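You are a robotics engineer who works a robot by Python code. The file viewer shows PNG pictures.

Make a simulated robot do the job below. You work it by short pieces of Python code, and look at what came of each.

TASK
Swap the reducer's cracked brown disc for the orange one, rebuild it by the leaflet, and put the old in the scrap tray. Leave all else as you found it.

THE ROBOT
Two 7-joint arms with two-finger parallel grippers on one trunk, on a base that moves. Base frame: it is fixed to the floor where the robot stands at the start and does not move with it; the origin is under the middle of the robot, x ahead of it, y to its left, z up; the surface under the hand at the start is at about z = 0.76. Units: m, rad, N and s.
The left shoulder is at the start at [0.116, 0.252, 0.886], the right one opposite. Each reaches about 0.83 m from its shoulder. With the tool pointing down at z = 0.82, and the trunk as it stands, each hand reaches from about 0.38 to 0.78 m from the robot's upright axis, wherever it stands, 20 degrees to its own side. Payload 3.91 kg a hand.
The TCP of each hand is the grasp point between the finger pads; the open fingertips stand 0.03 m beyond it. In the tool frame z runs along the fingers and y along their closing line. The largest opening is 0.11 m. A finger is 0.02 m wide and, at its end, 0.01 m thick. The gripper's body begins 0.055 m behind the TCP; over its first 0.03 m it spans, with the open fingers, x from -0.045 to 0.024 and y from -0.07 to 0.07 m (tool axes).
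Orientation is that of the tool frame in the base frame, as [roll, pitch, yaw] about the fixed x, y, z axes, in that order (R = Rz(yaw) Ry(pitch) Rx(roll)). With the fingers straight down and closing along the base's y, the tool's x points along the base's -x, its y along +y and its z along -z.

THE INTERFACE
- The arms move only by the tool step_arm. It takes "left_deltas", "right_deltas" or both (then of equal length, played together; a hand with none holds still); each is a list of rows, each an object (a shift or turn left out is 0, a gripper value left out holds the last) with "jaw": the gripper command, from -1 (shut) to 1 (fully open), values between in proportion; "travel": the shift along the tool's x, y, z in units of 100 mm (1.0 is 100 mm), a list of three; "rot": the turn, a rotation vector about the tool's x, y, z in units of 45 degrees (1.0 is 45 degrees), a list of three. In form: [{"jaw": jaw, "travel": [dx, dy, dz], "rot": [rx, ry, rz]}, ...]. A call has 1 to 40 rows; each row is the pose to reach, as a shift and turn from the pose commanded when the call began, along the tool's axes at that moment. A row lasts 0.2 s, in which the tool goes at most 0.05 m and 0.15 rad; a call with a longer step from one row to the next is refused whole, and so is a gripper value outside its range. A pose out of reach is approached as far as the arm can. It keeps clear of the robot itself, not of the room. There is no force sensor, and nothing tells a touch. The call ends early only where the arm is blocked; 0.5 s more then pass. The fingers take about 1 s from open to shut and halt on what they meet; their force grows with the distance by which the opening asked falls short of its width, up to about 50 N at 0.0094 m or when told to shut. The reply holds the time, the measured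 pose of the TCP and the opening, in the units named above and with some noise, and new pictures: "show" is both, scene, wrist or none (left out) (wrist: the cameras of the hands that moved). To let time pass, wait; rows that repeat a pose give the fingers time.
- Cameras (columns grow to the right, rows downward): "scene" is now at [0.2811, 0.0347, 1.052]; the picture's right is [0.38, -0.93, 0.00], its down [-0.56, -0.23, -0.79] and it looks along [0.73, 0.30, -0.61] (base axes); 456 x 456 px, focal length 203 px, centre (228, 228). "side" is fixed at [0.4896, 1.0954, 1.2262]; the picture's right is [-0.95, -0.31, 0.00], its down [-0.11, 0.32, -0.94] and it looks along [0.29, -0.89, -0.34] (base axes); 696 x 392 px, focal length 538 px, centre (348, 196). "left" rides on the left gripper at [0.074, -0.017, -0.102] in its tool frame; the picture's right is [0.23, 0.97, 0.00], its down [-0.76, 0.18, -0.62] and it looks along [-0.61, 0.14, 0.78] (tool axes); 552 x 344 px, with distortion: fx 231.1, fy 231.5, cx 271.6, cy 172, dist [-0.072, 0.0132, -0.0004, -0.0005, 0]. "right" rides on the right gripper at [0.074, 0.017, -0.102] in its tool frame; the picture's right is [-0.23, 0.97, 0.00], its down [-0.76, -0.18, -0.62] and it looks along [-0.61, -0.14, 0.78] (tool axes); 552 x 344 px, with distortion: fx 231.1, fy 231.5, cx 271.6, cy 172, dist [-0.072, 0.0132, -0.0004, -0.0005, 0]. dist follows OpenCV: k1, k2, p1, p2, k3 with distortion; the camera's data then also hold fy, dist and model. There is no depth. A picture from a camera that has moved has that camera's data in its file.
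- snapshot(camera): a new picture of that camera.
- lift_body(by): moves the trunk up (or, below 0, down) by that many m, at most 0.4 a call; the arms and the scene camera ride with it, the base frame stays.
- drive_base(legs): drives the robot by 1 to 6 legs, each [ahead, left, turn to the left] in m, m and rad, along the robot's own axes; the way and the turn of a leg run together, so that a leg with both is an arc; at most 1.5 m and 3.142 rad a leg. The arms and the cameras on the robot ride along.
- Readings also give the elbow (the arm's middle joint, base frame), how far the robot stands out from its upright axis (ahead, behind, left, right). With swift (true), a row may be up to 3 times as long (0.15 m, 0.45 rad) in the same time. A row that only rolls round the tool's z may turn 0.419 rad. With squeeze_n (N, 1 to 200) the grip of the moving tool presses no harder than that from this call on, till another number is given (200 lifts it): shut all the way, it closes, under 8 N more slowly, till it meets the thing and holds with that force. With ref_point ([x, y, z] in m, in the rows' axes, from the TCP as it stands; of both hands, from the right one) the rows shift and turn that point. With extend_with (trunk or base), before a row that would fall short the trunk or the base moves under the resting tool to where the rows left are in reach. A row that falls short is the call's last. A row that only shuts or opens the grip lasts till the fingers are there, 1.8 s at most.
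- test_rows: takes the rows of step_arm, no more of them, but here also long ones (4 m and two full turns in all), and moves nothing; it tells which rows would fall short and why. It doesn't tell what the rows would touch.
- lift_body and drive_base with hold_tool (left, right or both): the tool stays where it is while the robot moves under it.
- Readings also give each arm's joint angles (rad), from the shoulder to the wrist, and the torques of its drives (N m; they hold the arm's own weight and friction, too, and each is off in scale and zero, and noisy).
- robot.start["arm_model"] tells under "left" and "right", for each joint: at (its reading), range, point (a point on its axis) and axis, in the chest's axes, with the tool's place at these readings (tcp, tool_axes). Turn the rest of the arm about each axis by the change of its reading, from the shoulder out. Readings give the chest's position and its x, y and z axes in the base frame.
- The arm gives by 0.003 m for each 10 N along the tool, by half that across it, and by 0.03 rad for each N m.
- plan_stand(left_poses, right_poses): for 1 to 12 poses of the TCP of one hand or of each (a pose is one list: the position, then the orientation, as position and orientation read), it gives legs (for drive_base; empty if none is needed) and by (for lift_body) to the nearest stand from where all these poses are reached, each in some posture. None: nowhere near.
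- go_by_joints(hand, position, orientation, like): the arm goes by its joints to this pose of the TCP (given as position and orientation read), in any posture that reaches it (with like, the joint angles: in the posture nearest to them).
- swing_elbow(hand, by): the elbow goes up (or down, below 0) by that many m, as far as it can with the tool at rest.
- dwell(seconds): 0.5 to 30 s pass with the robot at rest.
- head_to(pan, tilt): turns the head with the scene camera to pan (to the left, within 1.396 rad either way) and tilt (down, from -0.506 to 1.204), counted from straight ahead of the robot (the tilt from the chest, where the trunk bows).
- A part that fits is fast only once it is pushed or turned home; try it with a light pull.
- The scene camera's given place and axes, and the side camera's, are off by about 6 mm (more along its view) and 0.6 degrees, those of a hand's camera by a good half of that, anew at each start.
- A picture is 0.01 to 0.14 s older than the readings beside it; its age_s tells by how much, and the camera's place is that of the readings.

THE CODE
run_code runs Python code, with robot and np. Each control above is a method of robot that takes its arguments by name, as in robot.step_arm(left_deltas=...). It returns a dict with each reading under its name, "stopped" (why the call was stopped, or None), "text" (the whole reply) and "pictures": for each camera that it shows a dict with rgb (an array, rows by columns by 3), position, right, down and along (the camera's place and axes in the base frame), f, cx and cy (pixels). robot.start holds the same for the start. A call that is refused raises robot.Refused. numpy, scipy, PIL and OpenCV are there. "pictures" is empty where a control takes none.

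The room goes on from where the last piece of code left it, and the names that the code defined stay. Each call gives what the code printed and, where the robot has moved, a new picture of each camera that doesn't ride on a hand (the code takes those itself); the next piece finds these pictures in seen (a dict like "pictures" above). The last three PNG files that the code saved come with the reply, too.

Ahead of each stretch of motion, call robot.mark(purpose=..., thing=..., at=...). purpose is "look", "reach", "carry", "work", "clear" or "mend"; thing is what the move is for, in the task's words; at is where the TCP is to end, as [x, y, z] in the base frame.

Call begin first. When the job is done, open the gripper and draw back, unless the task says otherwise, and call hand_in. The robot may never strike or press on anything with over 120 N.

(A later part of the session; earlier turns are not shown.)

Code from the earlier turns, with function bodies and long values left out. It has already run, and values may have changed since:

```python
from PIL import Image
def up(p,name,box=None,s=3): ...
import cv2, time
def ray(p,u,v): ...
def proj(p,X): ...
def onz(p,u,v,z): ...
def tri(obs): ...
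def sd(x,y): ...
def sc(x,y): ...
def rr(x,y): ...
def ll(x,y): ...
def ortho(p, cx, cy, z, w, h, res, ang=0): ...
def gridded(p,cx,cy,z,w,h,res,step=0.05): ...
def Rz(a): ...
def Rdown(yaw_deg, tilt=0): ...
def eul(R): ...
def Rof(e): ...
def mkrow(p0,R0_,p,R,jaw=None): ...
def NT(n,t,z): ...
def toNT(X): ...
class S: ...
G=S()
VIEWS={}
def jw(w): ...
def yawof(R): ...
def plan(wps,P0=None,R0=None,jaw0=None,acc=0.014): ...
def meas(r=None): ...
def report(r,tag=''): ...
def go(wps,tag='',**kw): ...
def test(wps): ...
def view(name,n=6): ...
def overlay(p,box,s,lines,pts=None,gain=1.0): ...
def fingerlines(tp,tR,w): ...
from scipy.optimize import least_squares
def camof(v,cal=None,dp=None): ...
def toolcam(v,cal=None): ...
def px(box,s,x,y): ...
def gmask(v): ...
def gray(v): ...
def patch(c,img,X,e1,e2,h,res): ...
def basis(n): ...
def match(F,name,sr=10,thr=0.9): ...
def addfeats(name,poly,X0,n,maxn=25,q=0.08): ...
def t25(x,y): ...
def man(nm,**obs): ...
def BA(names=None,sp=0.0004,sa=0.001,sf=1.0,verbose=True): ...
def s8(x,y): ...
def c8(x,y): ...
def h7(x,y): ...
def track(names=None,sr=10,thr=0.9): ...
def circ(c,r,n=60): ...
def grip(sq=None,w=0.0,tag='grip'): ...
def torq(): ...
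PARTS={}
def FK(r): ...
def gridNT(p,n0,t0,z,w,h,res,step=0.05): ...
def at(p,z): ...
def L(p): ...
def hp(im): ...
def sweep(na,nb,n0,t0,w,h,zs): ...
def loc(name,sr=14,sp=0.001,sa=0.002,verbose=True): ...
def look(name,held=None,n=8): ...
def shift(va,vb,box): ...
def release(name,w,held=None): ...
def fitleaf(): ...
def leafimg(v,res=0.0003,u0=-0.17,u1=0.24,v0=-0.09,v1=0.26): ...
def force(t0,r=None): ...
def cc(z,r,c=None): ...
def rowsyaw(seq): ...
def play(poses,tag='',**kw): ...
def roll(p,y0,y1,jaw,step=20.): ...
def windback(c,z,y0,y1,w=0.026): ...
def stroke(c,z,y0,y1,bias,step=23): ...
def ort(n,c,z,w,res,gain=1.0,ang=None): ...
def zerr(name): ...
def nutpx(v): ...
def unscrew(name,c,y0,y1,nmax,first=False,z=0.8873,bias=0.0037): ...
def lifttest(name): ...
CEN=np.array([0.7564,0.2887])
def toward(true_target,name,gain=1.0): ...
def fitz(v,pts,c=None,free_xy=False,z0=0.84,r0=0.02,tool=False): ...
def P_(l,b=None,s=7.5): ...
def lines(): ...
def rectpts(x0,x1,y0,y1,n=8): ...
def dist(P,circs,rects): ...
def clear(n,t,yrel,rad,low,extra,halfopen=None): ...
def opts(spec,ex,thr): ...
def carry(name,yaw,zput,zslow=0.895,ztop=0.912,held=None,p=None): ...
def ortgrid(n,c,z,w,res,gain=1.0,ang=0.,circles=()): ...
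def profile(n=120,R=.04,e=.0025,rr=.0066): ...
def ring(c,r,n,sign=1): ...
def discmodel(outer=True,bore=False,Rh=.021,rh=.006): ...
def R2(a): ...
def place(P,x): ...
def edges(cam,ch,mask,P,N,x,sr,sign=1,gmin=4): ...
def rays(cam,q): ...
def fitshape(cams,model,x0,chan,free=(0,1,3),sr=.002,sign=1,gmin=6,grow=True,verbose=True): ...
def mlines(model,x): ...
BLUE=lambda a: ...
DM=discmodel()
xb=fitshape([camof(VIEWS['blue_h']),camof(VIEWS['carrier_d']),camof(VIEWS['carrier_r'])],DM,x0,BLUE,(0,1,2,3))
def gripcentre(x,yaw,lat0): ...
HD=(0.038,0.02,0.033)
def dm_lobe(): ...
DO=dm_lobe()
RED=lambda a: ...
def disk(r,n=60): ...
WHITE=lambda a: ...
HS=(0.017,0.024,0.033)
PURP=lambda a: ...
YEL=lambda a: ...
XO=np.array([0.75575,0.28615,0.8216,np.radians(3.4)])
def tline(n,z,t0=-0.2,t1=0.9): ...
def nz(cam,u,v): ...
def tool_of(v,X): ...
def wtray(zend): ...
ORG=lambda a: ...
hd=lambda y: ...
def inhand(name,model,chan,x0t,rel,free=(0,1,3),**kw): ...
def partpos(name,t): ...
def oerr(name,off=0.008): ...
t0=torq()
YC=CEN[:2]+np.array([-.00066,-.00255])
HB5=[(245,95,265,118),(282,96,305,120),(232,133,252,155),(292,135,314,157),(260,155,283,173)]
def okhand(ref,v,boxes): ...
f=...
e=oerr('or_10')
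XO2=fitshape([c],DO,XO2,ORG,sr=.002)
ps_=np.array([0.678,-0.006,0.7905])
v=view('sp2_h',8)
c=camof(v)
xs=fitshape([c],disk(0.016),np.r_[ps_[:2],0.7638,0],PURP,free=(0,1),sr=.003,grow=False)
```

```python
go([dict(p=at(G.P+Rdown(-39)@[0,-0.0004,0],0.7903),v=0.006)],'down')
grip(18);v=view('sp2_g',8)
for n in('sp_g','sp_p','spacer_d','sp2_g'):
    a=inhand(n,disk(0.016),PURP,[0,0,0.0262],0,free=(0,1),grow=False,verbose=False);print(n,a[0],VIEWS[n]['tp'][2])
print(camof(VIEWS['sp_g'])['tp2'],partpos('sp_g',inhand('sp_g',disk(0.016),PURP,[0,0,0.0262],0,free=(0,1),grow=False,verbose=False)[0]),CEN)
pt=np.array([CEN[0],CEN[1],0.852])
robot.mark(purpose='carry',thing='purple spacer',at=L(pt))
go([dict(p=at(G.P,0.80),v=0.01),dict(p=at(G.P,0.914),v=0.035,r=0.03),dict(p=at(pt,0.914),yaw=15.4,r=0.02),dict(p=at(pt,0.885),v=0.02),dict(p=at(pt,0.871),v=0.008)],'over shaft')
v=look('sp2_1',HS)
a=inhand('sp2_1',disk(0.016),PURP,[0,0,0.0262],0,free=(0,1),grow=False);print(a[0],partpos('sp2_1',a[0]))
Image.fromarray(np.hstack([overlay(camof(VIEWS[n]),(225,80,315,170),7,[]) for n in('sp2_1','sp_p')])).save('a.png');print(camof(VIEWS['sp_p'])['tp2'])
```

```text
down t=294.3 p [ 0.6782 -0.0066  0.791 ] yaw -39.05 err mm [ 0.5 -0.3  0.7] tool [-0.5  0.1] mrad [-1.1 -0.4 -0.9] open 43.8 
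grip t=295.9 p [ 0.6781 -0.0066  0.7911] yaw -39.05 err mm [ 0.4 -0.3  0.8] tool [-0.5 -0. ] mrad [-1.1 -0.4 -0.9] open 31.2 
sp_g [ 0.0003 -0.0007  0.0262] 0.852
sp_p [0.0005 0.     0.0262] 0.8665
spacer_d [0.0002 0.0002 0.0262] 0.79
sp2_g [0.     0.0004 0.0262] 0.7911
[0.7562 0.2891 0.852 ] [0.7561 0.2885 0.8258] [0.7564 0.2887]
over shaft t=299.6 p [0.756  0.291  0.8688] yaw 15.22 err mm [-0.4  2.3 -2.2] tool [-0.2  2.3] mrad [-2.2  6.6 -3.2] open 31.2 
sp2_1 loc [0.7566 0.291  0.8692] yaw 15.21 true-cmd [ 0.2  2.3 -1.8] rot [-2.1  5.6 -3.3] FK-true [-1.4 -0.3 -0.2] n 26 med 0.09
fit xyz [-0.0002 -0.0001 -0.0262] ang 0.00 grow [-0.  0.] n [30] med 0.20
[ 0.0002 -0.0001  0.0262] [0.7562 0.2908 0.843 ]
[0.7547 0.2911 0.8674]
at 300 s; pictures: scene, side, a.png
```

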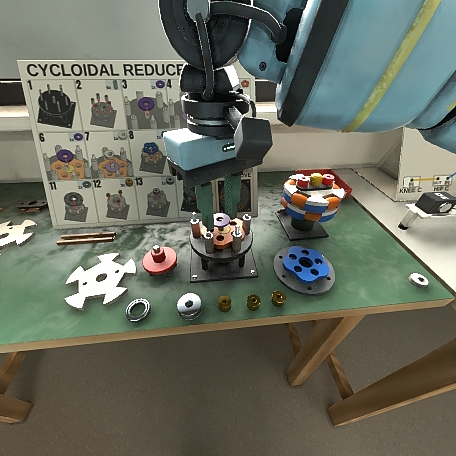

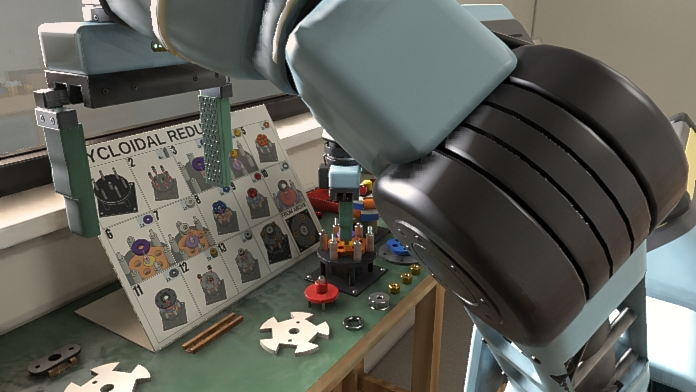

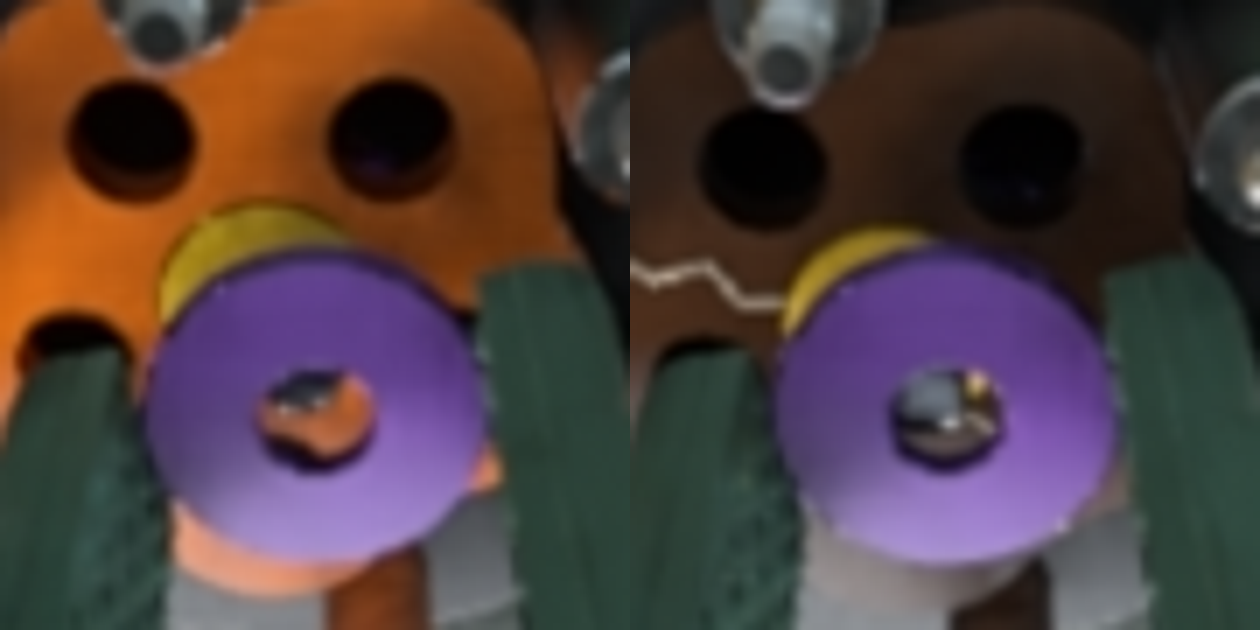

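```python
ST=np.array([.0002,-.0001,.0302])
def perr(name,t,tgt):
    e=partpos(name,t);e[:2]-=np.array(tgt[:2]);print(' err xy',np.round(e[:2]*1000,2),'bottom z %.4f'%e[2],'F',force(t0));return e
t0=torq()
go([dict(p=np.array([0.7568,0.2880,0.8662]),v=0.003)],'centre')
v=look('sp2_2',HS);e=perr('sp2_2',ST,CEN)
if np.hypot(*e[:2])>0.0006:
    go([dict(p=G.P-np.r_[e[:2]*.7,0.0008],v=0.002)],'centre');v=look('sp2_3',HS);e=perr('sp2_3',ST,CEN)
if np.hypot(*e[:2])<=0.0006:
    go([dict(p=G.P-np.r_[e[:2]*.5,e[2]-0.8305],v=0.0015)],'on');v=look('sp2_4',HS);e=perr('sp2_4',ST,CEN);print(shift(VIEWS['sp2_1'],v,(258,128,284,153)))
up(v,'a.png',(225,80,315,170),8)
```

```text
centre t=300.4 p [0.7564 0.2896 0.8643] yaw 15.22 err mm [-0.4  1.6 -1.9] tool [-0.   1.6] mrad [-2.2  6.6 -3.2] open 31.2 
sp2_2 loc [0.7568 0.2894 0.8642] yaw 15.21 true-cmd [-0.   1.4 -2. ] rot [-1.3  5.1 -3.3] FK-true [-0.9 -0.8 -0.2] n 26 med 0.10
 err xy [0.03 0.49] bottom z 0.8340 F [ 0.4  0.4 -1.7]
on t=301.0 p [0.7558 0.288  0.8637] yaw 15.10 err mm [-1.   0.2  1. ] tool [0.9 0.5] mrad [-2.2  6.6 -5.2] open 31.2 
sp2_4 loc [0.7571 0.2882 0.8635] yaw 15.14 true-cmd [0.3 0.4 0.8] rot [-1.5  5.1 -4.6] FK-true [-1.5 -0.2 -0.3] n 26 med 0.12
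 err xy [ 0.34 -0.73] bottom z 0.8333 F [ 0.9  0.6 -3.1]
(-0.125, 0.125, 0.69)
at 301 s; pictures: scene, side, a.png
```

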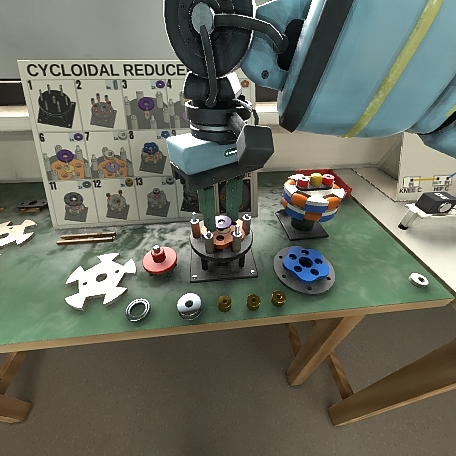

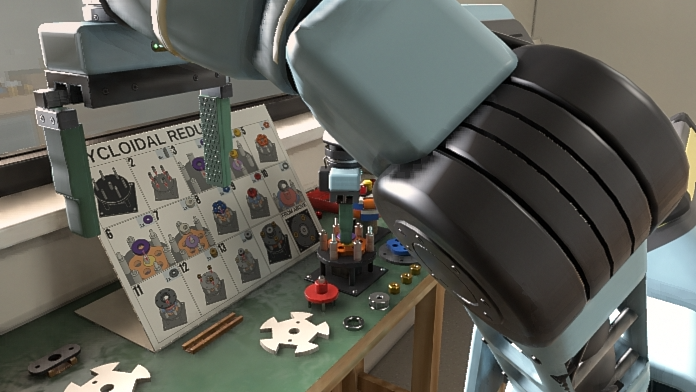

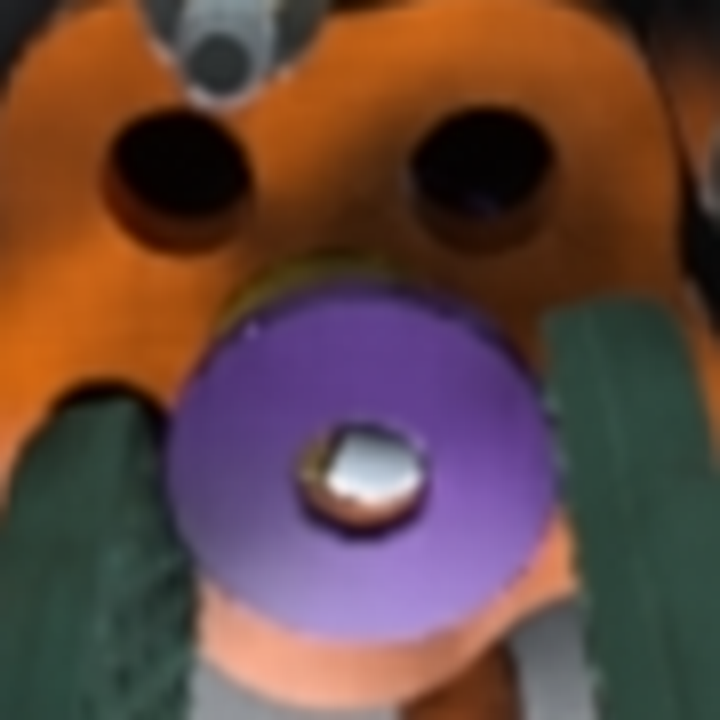

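```python
go([dict(p=G.P+[-0.0004,0.0009,0],v=0.001)],'shift');v=look('sp2_5',HS);e=perr('sp2_5',ST,CEN)
up(v,'a.png',(225,80,315,170),8)
```

```text
shift t=301.5 p [0.756  0.2884 0.8635] yaw 15.22 err mm [-0.4 -0.3  0.8] tool [ 0.4 -0.1] mrad [-3.4  6.3 -3.2] open 31.2 
sp2_5 loc [0.7569 0.2893 0.8621] yaw 15.19 true-cmd [ 0.5  0.7 -0.6] rot [-2.9  5.5 -3.7] FK-true [-1.  -0.8 -0.5] n 26 med 0.13
 err xy [0.18 0.38] bottom z 0.8319 F [ 1.4  0.9 -1.8]
at 302 s; pictures: scene, side, a.png
```

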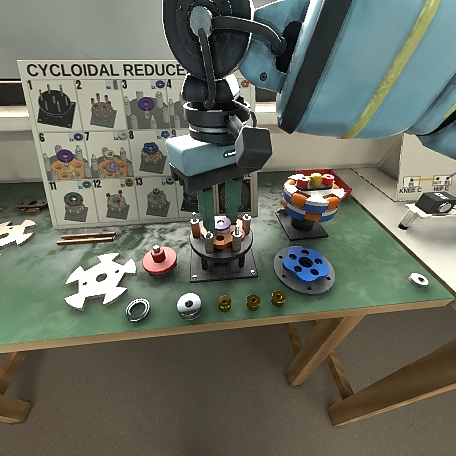

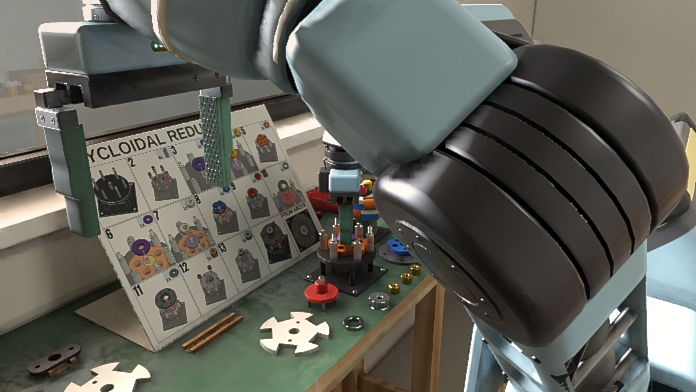

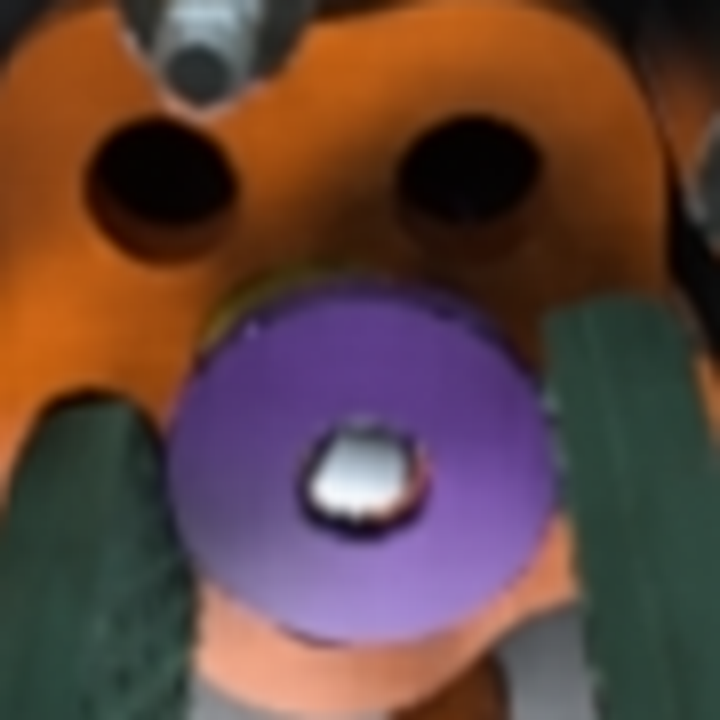

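```python
go([dict(p=G.P-np.r_[0.0001,0.0002,e[2]-0.8221],v=0.003)],'seat');v=look('sp2_6',HS);e=perr('sp2_6',ST,CEN)
if e[2]<0.8235:
    robot.mark(purpose='clear',thing='purple spacer',at=L(at(G.P,0.9)))
    grip(None,0.040,'release');v=look('sp2_r',HS)
    print(fitshape([camof(v)],disk(0.016),np.r_[CEN[:2],0.8258,0],PURP,free=(0,1),grow=False))
GRN=lambda a:a[...,1]
for n in('br_h','br_o','or_r','or_u'):
    x=fitshape([camof(VIEWS[n])],disk(0.011),np.r_[YC,0.8216,0],GRN,free=(0,1),verbose=False);d=(x[:2]-CEN[:2])*1000;print(n,d,np.hypot(*d),np.degrees(np.arctan2(d[1],d[0])))
Image.fromarray(np.hstack([ortgrid(n,CEN,0.8335,0.03,0.0001) for n in('sp2_r','sp_o','sp_g','or_r','br_o')])).save('a.png')
Image.fromarray(np.hstack([overlay(camof(VIEWS[n]),(235,95,305,165),7,[]) for n in('cam_p','cam_d','cam_r')])).save('b.png')
```

```text
seat t=302.7 p [0.7566 0.2879 0.8527] yaw 15.10 err mm [ 0.3 -0.6 -0.2] tool [-0.2 -0.6] mrad [-1.7  4.7 -5.2] open 31.2 
sp2_6 loc [0.7563 0.2883 0.8524] yaw 15.16 true-cmd [ 0.1 -0.1 -0.5] rot [-1.8  3.6 -4.2] FK-true [-1.3 -0.7 -1.2] n 24 med 0.16
 err xy [-0.34 -0.59] bottom z 0.8222 F [-0.5 -0.4 -3.2]
release t=303.4 p [0.7566 0.2878 0.8527] yaw 15.10 err mm [ 0.3 -0.7 -0.2] tool [-0.1 -0.7] mrad [-1.7  4.7 -5.2] open 39.8 
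sp2_r loc [0.7564 0.2881 0.8524] yaw 15.16 true-cmd [ 0.1 -0.4 -0.5] rot [-1.7  3.7 -4.2] FK-true [-1.1 -0.3 -1.3] n 24 med 0.14
fit xyz [0.7562 0.2881 0.8258] ang 0.00 grow [-0.  0.] n [51] med 0.17
[0.7562 0.2881 0.8258 0.    ]
br_h [-0.5438 -2.5849] 2.641521602331839 -101.87935318278261
br_o [-0.7477 -2.659 ] 2.762072355805047 -105.70527086788547
or_r [-0.9182 -2.7541] 2.9030823770203815 -108.43767726378537
or_u [-0.8165 -3.0588] 3.1658473742050046 -104.94546312531526
at 304 s; pictures: scene, side, a.png, b.png
```

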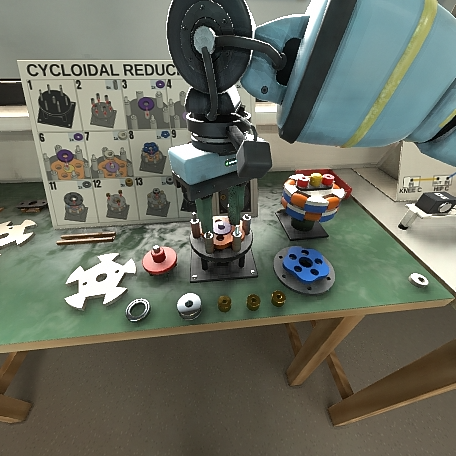

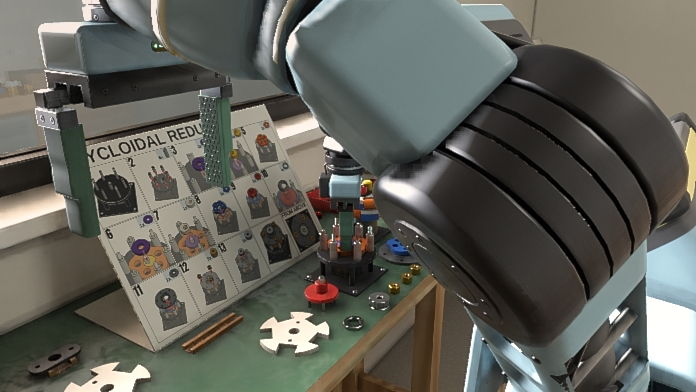

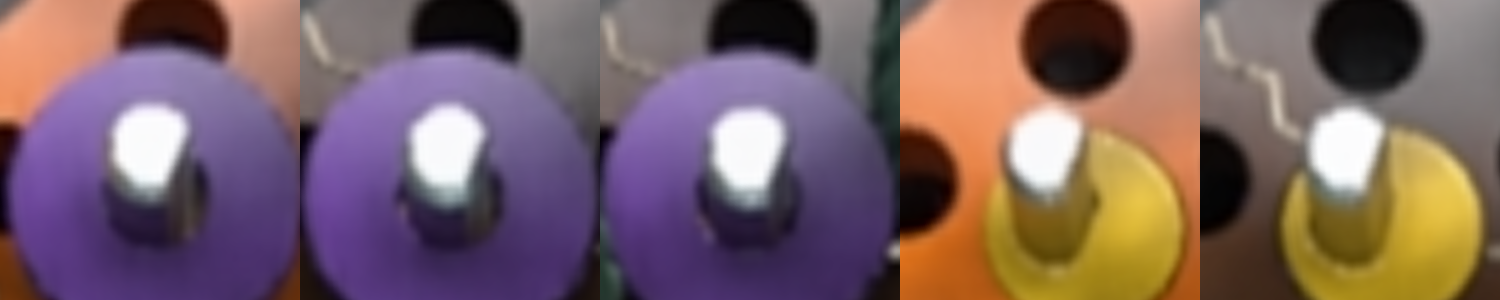

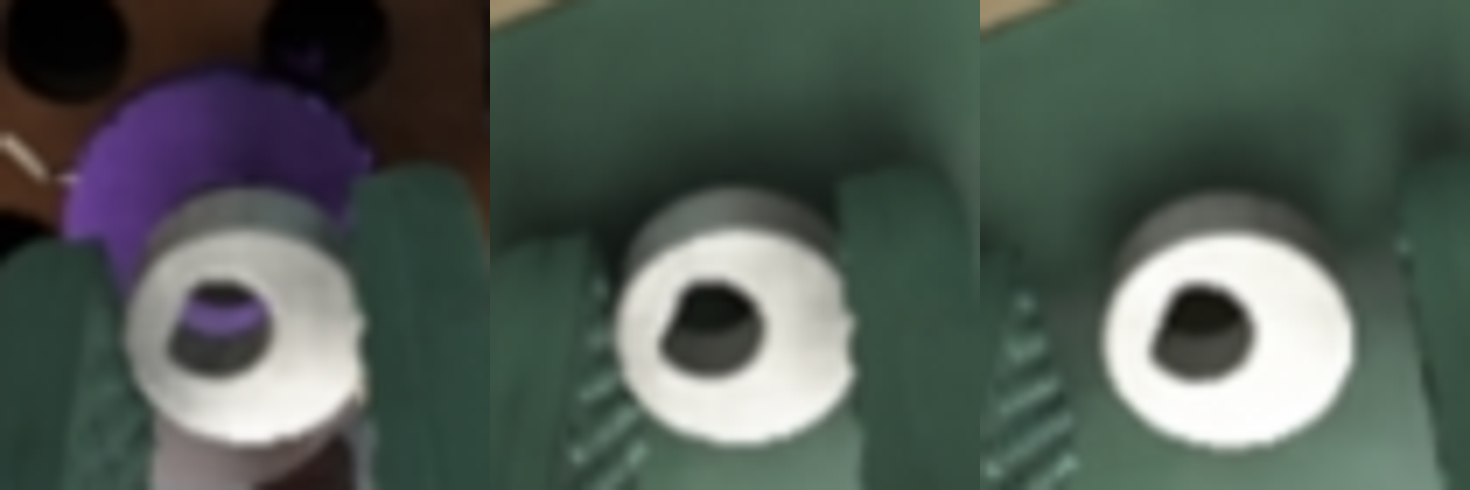

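```python
pc=np.array([0.5928,0.0162,0.7903]);print(PARTS['cam']['put'][0],VIEWS['cam_d']['tp'],VIEWS['cam_r']['tp'])
robot.mark(purpose='reach',thing='white cam',at=L(pc))
go([dict(p=at(G.P,0.88),v=0.015),dict(p=at(G.P,0.908),v=0.025,r=0.015),dict(p=at(pc,0.908),yaw=-24,w=0.036,r=0.04),dict(p=at(pc,0.807),v=0.03)],'to cam',squeeze_n=25)
v=view('cam2_h',8);c=camof(v)
xs=fitshape([c],disk(0.011),np.r_[pc[:2],0.7678,0],WHITE,free=(0,1),sr=.003,grow=False);print(tool_of(v,xs))
for n in('cam_g','cam_p','cam_d','cam_r'):
    a=inhand(n,disk(0.011),WHITE,[0,0,0.0228],0,free=(0,1),grow=False,verbose=False);print(n,a[0],VIEWS[n]['tp'][2])
Image.fromarray(overlay(c,(190,50,350,200),5,mlines(disk(0.011),xs))).save('a.png')
```

```text
[0.5937 0.0159 0.7905] [0.594  0.0181 0.7906] [0.593  0.0164 0.7899]
to cam t=306.9 p [0.5934 0.0166 0.8056] yaw -23.98 err mm [ 0.6  0.4 -1.4] tool [-0.4  0.6] mrad [-1.   1.6  0.3] open 36.9 
fit xyz [0.5937 0.0169 0.7678] ang 0.00 grow [-0.  0.] n [60] med 0.10
[-0.0002  0.0005  0.0378]
cam_g [-0.0003 -0.0002  0.0228] 0.8562
cam_p [-0.0004 -0.0003  0.0228] 0.8677
cam_d [-0.0004  0.0003  0.0228] 0.7906
cam_r [-0.0007 -0.      0.0228] 0.7899
at 307 s; pictures: scene, side, a.png
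```

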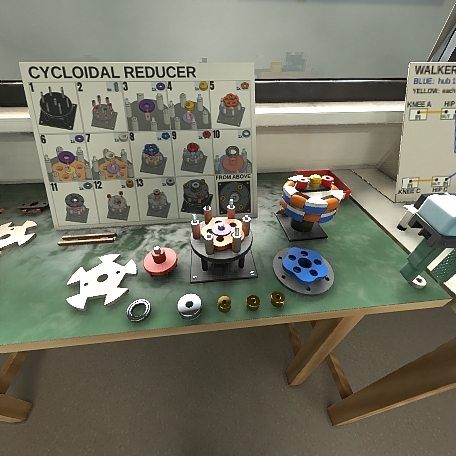

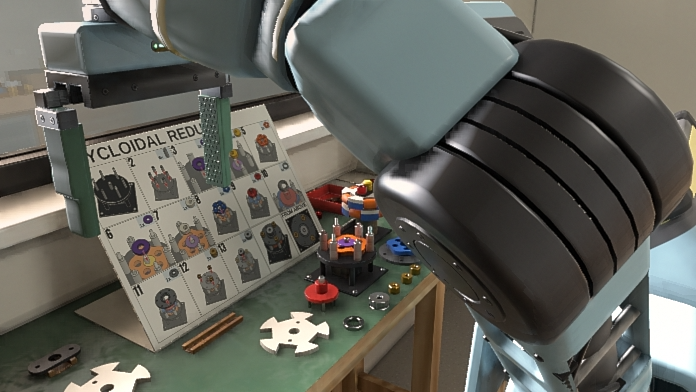

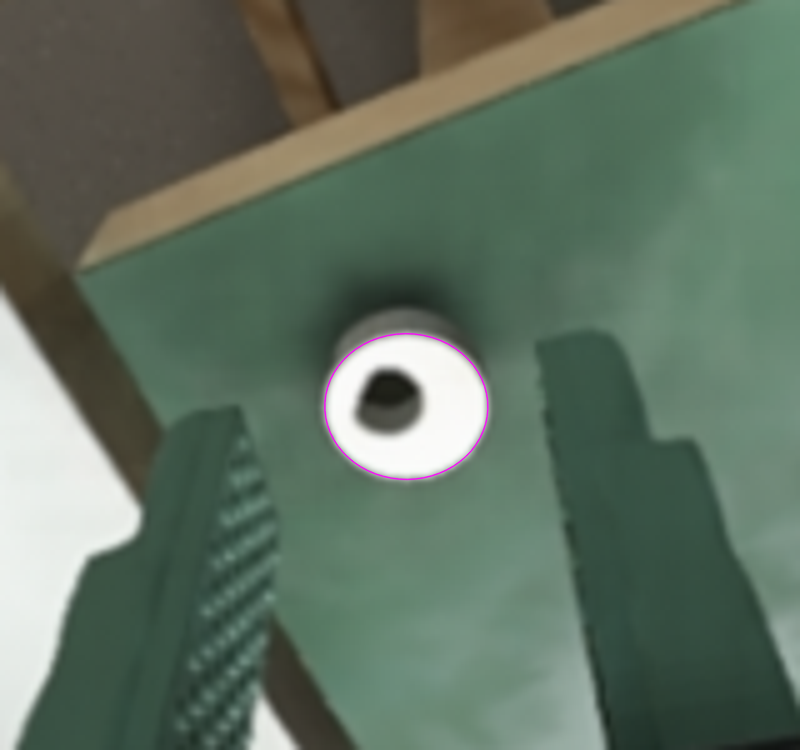

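```python
go([dict(p=at(G.P+Rdown(-24)@[0,0.0004,0],0.7906),v=0.006)],'down')
grip(25);v=view('cam2_g',8)
a=inhand('cam2_g',disk(0.011),WHITE,[0,0,0.0228],0,free=(0,1),grow=False,verbose=False);print(a[0])
print(shift(VIEWS['cam_p'],v,(256,132,278,152)),shift(VIEWS['cam_d'],v,(256,132,278,152)))
pt=np.array([0.7573,0.2913,0.8567])
robot.mark(purpose='carry',thing='white cam',at=L(pt))
pq=pt+[0,-0.001,0]
go([dict(p=at(G.P,0.80),v=0.01),dict(p=at(G.P,0.912),v=0.035,r=0.04),dict(p=at(pq,0.912),yaw=14.2,r=0.02),dict(p=at(pq,0.885),v=0.02),dict(p=at(pq,0.870),v=0.006)],'over shaft')
v=look('cam2_1',HS)
def dhole(name):
    vv=dict(VIEWS[name]);vv['tp']=np.zeros(3);vv['tR']=Rdown(0);vv['dp']=np.zeros(6);c=camof(vv)
    im=ortho(c,0,0,-0.0228,0.03,0.03,0.00005,0.).astype(float).mean(-1)
    m=(im>0.5*(np.percentile(im[200:400,200:400],90)+70)).astype(np.uint8)
    n,lab=cv2.connectedComponents(1-m);k=lab[300,300+45];h=(lab==k).astype(np.uint8)
    cn=max(cv2.findContours(h,cv2.RETR_EXTERNAL,cv2.CHAIN_APPROX_NONE)[0],key=len)[:,0].astype(float)
    Pp=np.c_[(300-cn[:,1]),(300-cn[:,0])]*0.05
    def f(q):
        d=Pp-q[:2];return np.maximum(np.hypot(*d.T)-q[2],d@[np.cos(q[3]),np.sin(q[3])]-q[4])
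    s=least_squares(f,[-1,-2.3,4.5,np.radians(-120),3.5],loss='soft_l1',f_scale=.1).x
    print(name,'hole c',np.round(s[:2],2),'r %.2f flat dir %.1f at %.2f'%(s[2],np.degrees(s[3]),s[4]));return s,im
ims=[]
for n in('cam_d','cam_r','cam2_g','cam2_1'):
    s,im=dhole(n);ims.append(im.astype(np.uint8))
Image.fromarray(np.hstack(ims)).resize((1600,400)).save('a.png')
```

```text
down t=308.0 p [0.5913 0.017  0.7898] yaw -23.93 err mm [-1.7  0.4 -0.8] tool [ 1.7 -0.3] mrad [-1.   1.6  1.3] open 36.9 
grip t=309.1 p [0.5913 0.0171 0.7898] yaw -23.93 err mm [-1.7  0.5 -0.8] tool [ 1.7 -0.2] mrad [-1.   1.6  1.3] open 21.2 
[-0.0012  0.0001  0.0228]
(0.625, 1.125, 0.93) (0.125, 1.125, 1.0)
over shaft t=312.9 p [0.7565 0.2926 0.871 ] yaw 13.96 err mm [-0.8  2.3  1. ] tool [0.2 2.4] mrad [-2.8  4.5 -4.2] open 21.2 
cam2_1 loc [0.7567 0.2915 0.8704] yaw 13.96 true-cmd [-0.6  1.2  0.4] rot [-3.3  3.4 -4.1] FK-true [-0.7 -0.8  1. ] n 24 med 0.10
cam_d hole c [-1.42 -2.31] r 5.05 flat dir -124.9 at 3.59
cam_r hole c [-1.06 -2.43] r 5.02 flat dir -123.0 at 3.53
cam2_g hole c [-0.61 -2.43] r 5.03 flat dir -123.3 at 3.50
cam2_1 hole c [-0.7  -2.85] r 5.25 flat dir -129.1 at 3.47
at 313 s; pictures: scene, side, a.png
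```

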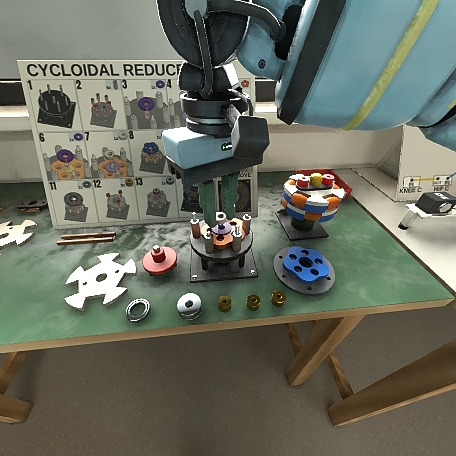

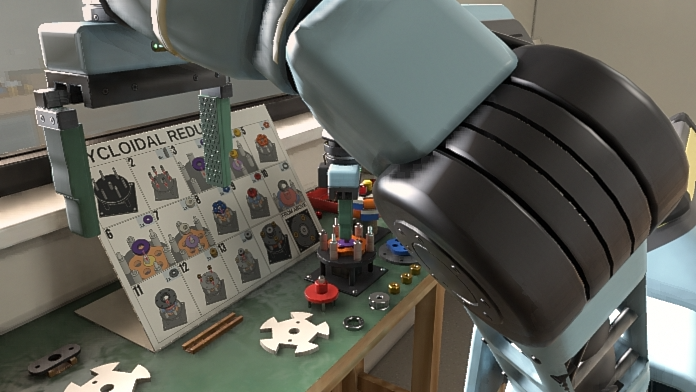

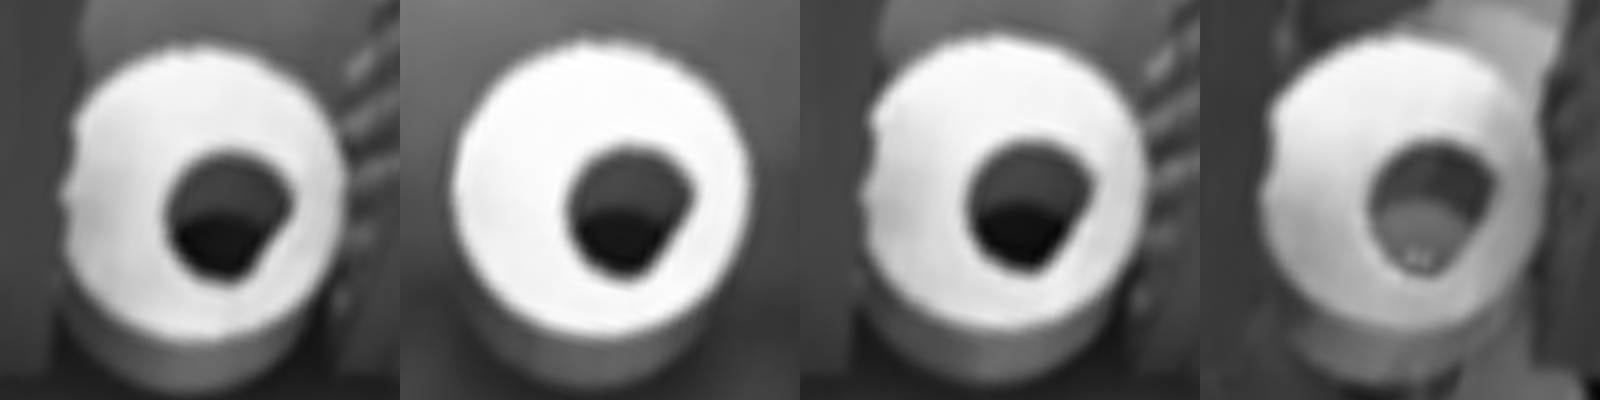

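```python
CT=np.array([.0009,-.0026,.0304]);CG=CEN[:2]+0.0002*hd(-108)
t0=torq();e=perr('cam2_1',CT,CG)
go([dict(p=G.P-np.r_[e[:2]*.6,e[2]-0.8352],v=0.003)],'centre')
v=look('cam2_2',HS);e=perr('cam2_2',CT,CG)
if np.hypot(*e[:2])>0.0005:
    go([dict(p=G.P-np.r_[e[:2]*.6,0.0005],v=0.002)],'centre');v=look('cam2_3',HS);e=perr('cam2_3',CT,CG)
if np.hypot(*e[:2])<=0.0005:
    go([dict(p=G.P-np.r_[e[:2]*.5,e[2]-0.8312],v=0.0015)],'on');v=look('cam2_4',HS);e=perr('cam2_4',CT,CG);print(shift(VIEWS['cam2_1'],v,(256,132,278,152)))
up(v,'a.png',(225,80,315,170),8)
```

```text
err xy [0.03 0.18] bottom z 0.8400 F [0. 0. 0.]
centre t=313.6 p [0.7555 0.2904 0.8656] yaw 13.96 err mm [-1.8  0.2  0.4] tool [1.7 0.6] mrad [-2.8  4.5 -4.2] open 21.2 
cam2_2 loc [0.7565 0.2915 0.8654] yaw 14.00 true-cmd [-0.8  1.3  0.2] rot [-3.   3.5 -3.5] FK-true [-0.5 -0.5  0.7] n 24 med 0.12
 err xy [-0.22  0.17] bottom z 0.8350 F [ 0.7  0.3 -0.6]
on t=314.4 p [0.7573 0.2917 0.8633] yaw 13.96 err mm [-0.1  1.6  1.9] tool [-0.3  1.6] mrad [-1.6  4.8 -4.2] open 21.2 
cam2_4 loc [0.7574 0.2911 0.8634] yaw 13.97 true-cmd [0. 1. 2.] rot [-1.7  3.9 -4. ] FK-true [-0.1 -1.   0.5] n 24 med 0.10
 err xy [ 0.7  -0.16] bottom z 0.8330 F [ 1.3 -2.4 -4.2]
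(0.0, 0.125, 0.97)
at 314 s; pictures: scene, side, a.png
```

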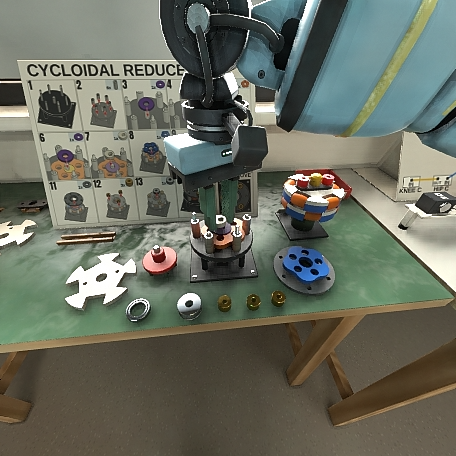

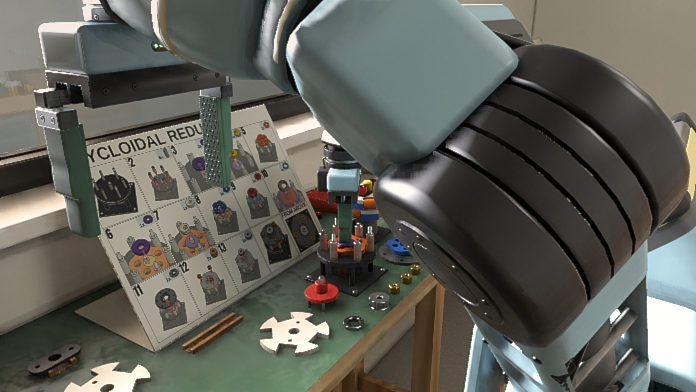

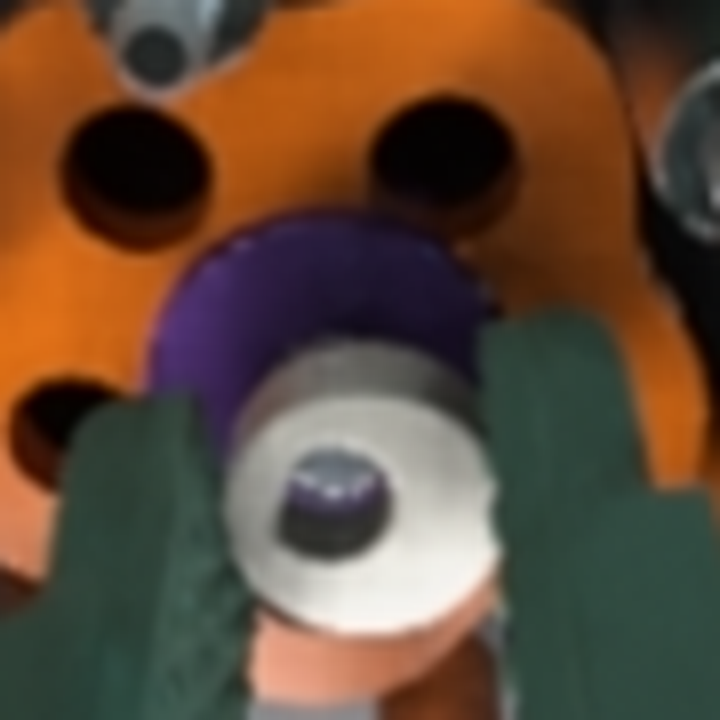

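```python
go([dict(p=G.P+[-0.0011,-0.0002,0.0002],v=0.001)],'shift');v=look('cam2_5',HS);e=perr('cam2_5',CT,CG)
up(v,'a.png',(225,80,315,170),8)
```

```text
shift t=315.2 p [0.7563 0.2905 0.8626] yaw 13.90 err mm [0.  0.6 1. ] tool [-0.2  0.6] mrad [ 3.5 -3.3 -5.2] open 21.2 
cam2_5 loc [0.7564 0.2908 0.8629] yaw 13.94 true-cmd [0.1 0.9 1.3] rot [ 2.9 -3.9 -4.5] FK-true [-0.7 -0.4  0.8] n 24 med 0.14
 err xy [-0.08 -0.35] bottom z 0.8325 F [-3.3 -2.  -4.7]
at 315 s; pictures: scene, side, a.png
```

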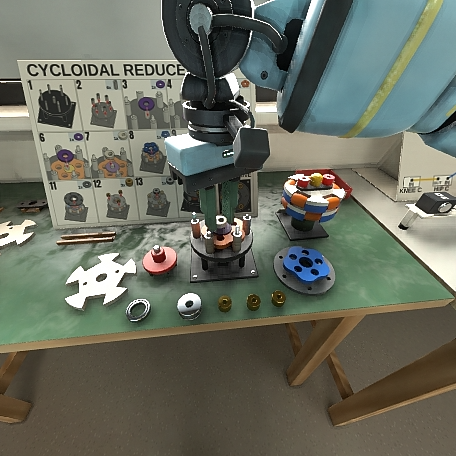

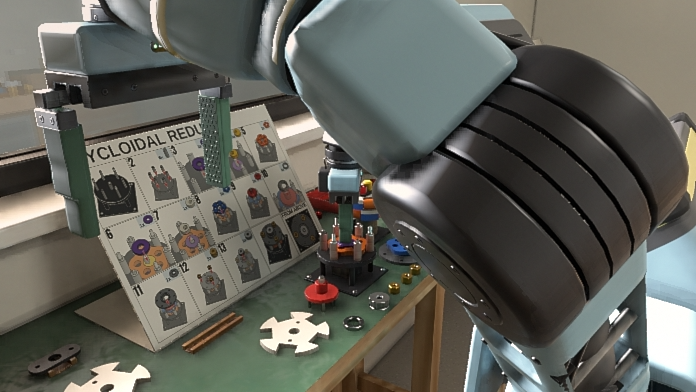

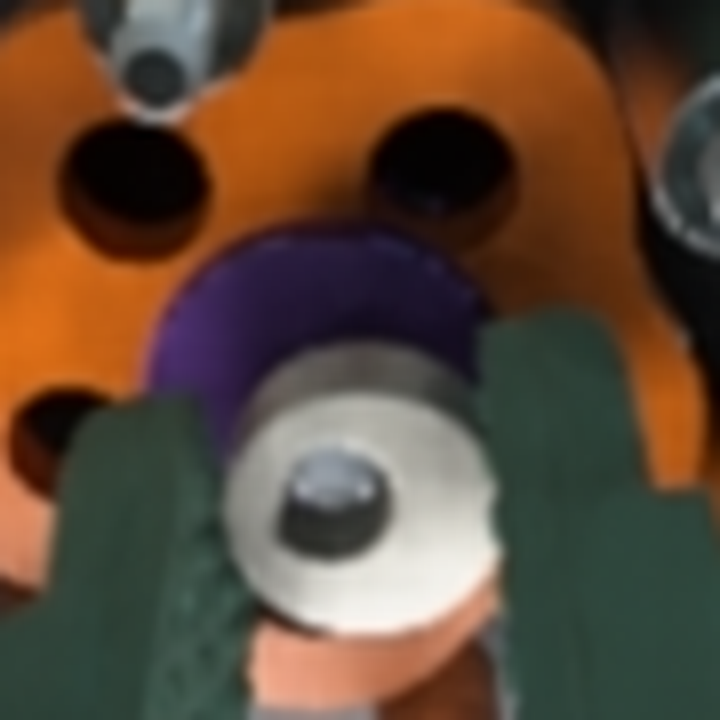

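```python
go([dict(p=G.P+[0.0002,0.0002,-0.002],v=0.001)],'on');v=look('cam2_6',HS);e=perr('cam2_6',CT,CG);print(shift(VIEWS['cam2_1'],v,(256,132,278,152)))
up(v,'a.png',(225,80,315,170),8)
```

```text
on t=316.2 p [0.7568 0.2907 0.8581] yaw 13.90 err mm [ 0.3  0.6 -1.5] tool [-0.4  0.5] mrad [ 3.5 -3.3 -5.2] open 21.2 
cam2_6 loc [0.7566 0.2911 0.8598] yaw 13.97 true-cmd [0.1 1.  0.2] rot [ 4.3 -4.  -4. ] FK-true [-0.8 -0.9  0.1] n 24 med 0.08
 err xy [ 0.1 -0. ] bottom z 0.8294 F [-3.7 -2.6 -3.3]
(-0.25, 1.5, 0.47)
at 316 s; pictures: scene, side, a.png
```

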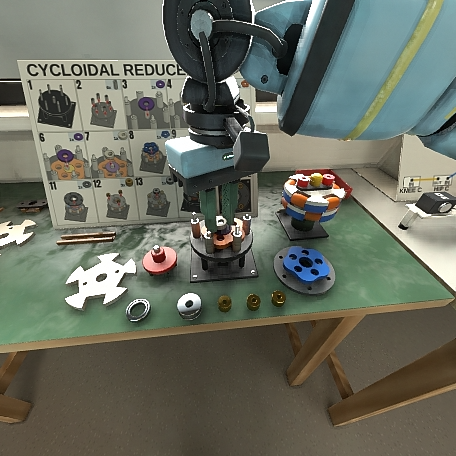

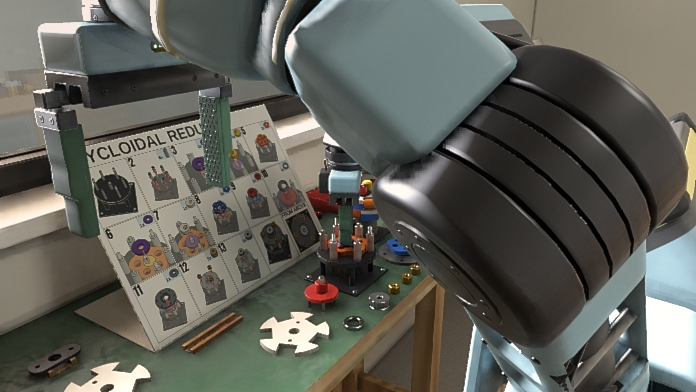

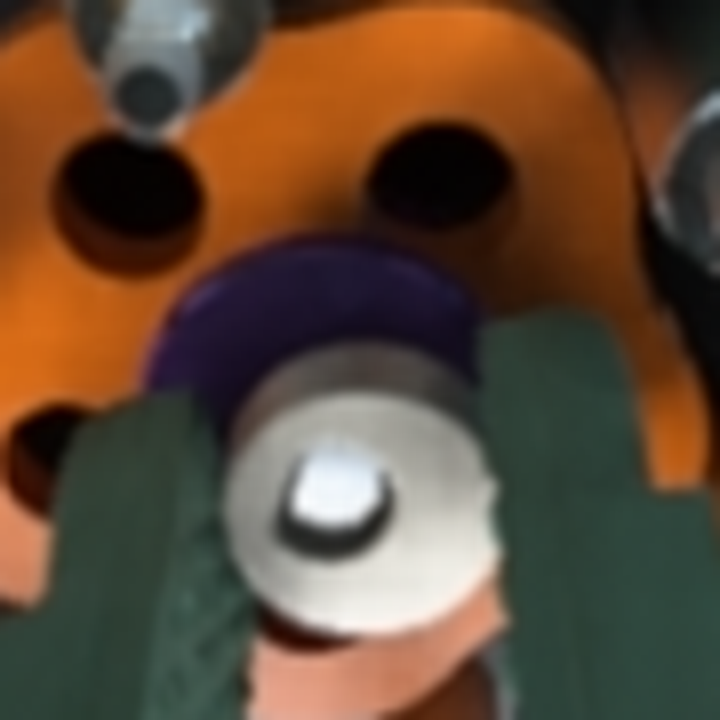

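```python
go([dict(p=G.P-[0,0,e[2]-0.8256],v=0.002)],'seat');v=look('cam2_7',HS);e=perr('cam2_7',CT,CG)
if e[2]<0.8270:
    robot.mark(purpose='clear',thing='white cam',at=L(at(G.P,0.9)))
    grip(None,0.033,'release');v=look('cam2_r',HS)
for n in('cam_h','cam_o','cam2_r'):
    x=fitshape([camof(VIEWS[n])],disk(0.011),np.r_[0.7575,0.2913,0.8338,0],WHITE,free=(0,1),verbose=False);d=(x[:2]-CEN[:2])*1000;print(n,x[:2],d,np.hypot(*d),np.degrees(np.arctan2(d[1],d[0])))
Image.fromarray(np.hstack([overlay(camof(VIEWS[n]),(225,80,315,170),7,[]) for n in('cam2_r','cam_o')])).save('a.png')
print(xb)
for n in('blue_g','blue_p','blue_d','blue_r'):
    a=inhand(n,DM,BLUE,[0,0.0016,0.0233],-14.5,verbose=False);print(n,a[:2],VIEWS[n]['tp'],VIEWS[n]['cmd'][0])
```

```text
seat t=316.9 p [0.756  0.2918 0.8562] yaw 14.07 err mm [-0.5  1.7  0.4] tool [0.1 1.8] mrad [ 3.7 -0.1 -2.2] open 21.2 
cam2_7 loc [0.7569 0.2911 0.8564] yaw 14.04 true-cmd [0.4 1.  0.6] rot [ 3.9 -1.4 -2.8] FK-true [-1.  -0.6  0.7] n 24 med 0.10
 err xy [ 0.34 -0.06] bottom z 0.8260 F [-1.4 -2.4 -2. ]
release t=317.5 p [0.7566 0.2896 0.855 ] yaw 14.07 err mm [ 0.1 -0.5 -0.8] tool [ 0.  -0.5] mrad [ 4.2 -2.  -2.2] open 33.1 
cam2_r loc [0.7565 0.2896 0.8559] yaw 14.01 true-cmd [-0.  -0.5  0.1] rot [ 4.6 -2.3 -3.3] FK-true [-0.5 -0.2  0.4] n 24 med 0.13
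cam_h [0.7576 0.2914] [1.1886 2.6937] 2.944244679726933 66.19057187706156
cam_o [0.7574 0.2913] [0.9598 2.5991] 2.7706010935037675 69.73200916953978
cam2_r [0.7576 0.2912] [1.2299 2.4701] 2.7593143715160546 63.53069772061701
[0.7571 0.2908 0.8336 0.0536]
blue_g (array([-0.0014, -0.0017,  0.0233]), np.float64(-14.497064932951139)) [0.7558 0.2926 0.8573] [0.7569 0.2916 0.8561]
blue_p (array([-0.0013, -0.0017,  0.0233]), np.float64(-14.55089772661346)) [0.7552 0.2927 0.8661] [0.7569 0.2916 0.8661]
blue_d (array([-0.0013, -0.0017,  0.0233]), np.float64(-14.531638631347054)) [0.6751 0.176  0.8049] [0.676 0.175 0.804]
blue_r (array([-0.0026, -0.0018,  0.0233]), np.float64(-14.441234515806944)) [0.6765 0.1755 0.8016] [0.676 0.175 0.804]
at 318 s; pictures: scene, side, a.png
```

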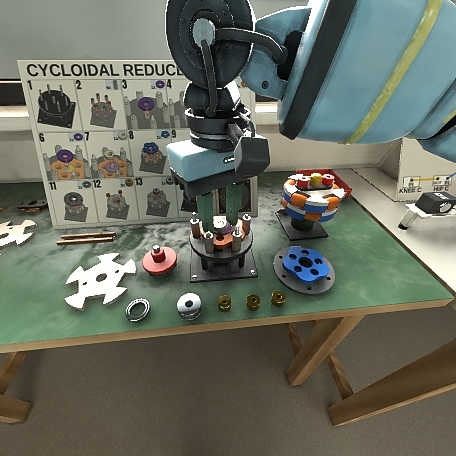

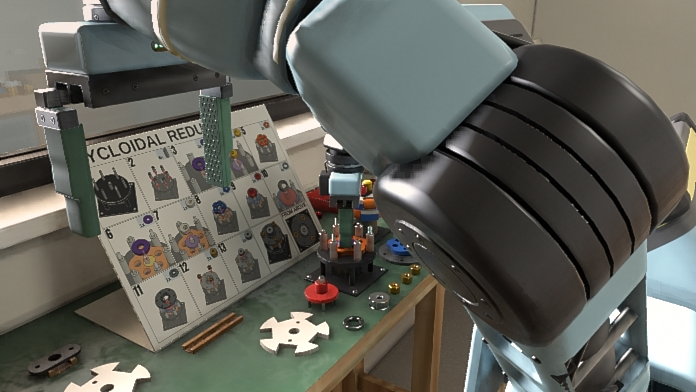

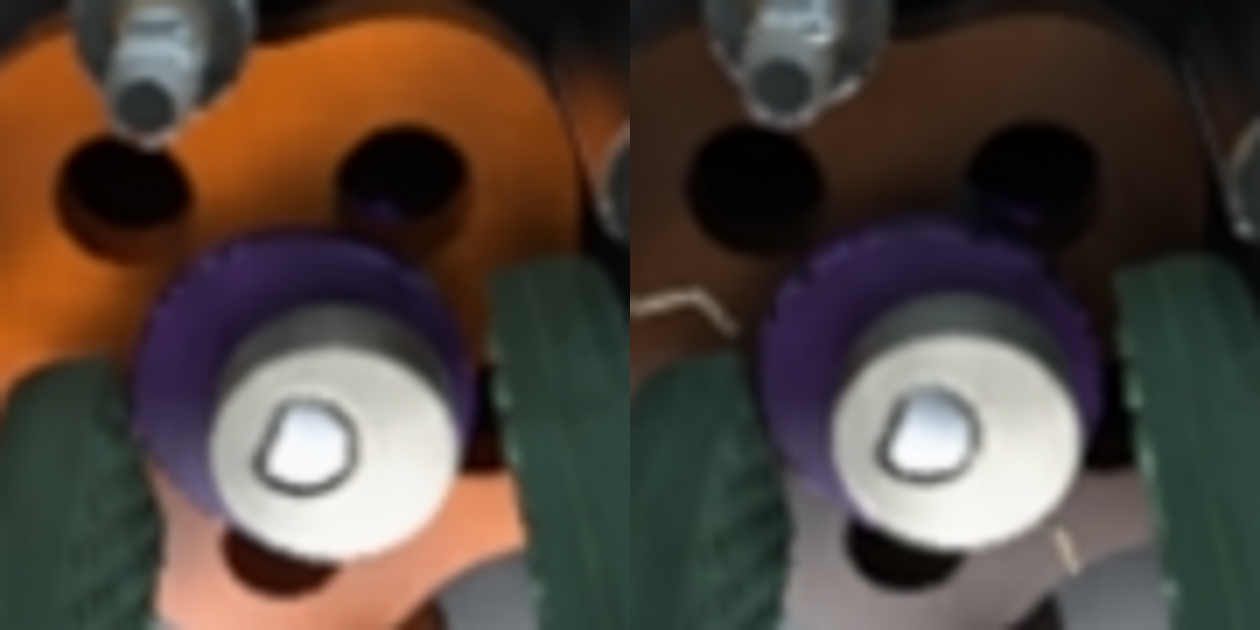

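```python
pb=np.array([0.676,0.175,0.8045])
robot.mark(purpose='reach',thing='blue disc',at=L(pb))
go([dict(p=at(G.P,0.88),v=0.015),dict(p=at(G.P,0.906),v=0.025,r=0.012),dict(p=at(pb,0.906),yaw=-20,w=0.079,r=0.03),dict(p=at(pb,0.820),v=0.03)],'to blue',squeeze_n=30)
v=view('blue2_h',8)
a=inhand('blue2_h',DM,BLUE,[-0.0013,-0.0017,0.0233+v['tp'][2]-0.8045],-14.5,sr=.003);print(a[:2])
a=inhand('blue2_h',DM,BLUE,a[0],-14.5,free=(0,1,2,3),grow=False);print(a[:2])
print(inhand('blue_d',DM,BLUE,[-0.0013,-0.0017,0.0233],-14.5,free=(0,1,2,3),grow=False)[:2])
Image.fromarray(overlay(a[2],(170,50,370,200),5,mlines(DM,a[3]))).save('a.png')
```

```text
to blue t=320.3 p [0.6779 0.1745 0.8181] yaw -19.80 err mm [ 1.9 -0.5 -1.9] tool [-2.   0.2] mrad [-4.7 -2.5  3.5] open 79.1 
fit xyz [ 0.0003 -0.0004 -0.0369] ang -14.68 grow [-0.15 -0.02] n [220] med 0.13
(array([-0.0003, -0.0004,  0.0369]), np.float64(-14.675712245342295))
fit xyz [ 0.0001 -0.0004 -0.0367] ang -14.76 grow [-0. -0.] n [220] med 0.17
(array([-0.0001, -0.0004,  0.0367]), np.float64(-14.762521249511037))
fit xyz [ 0.0014 -0.0017 -0.0234] ang -14.57 grow [-0. -0.] n [182] med 0.20
(array([-0.0013, -0.0017,  0.0234]), np.float64(-14.570591966234128))
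at 320 s; pictures: scene, side, a.png
```

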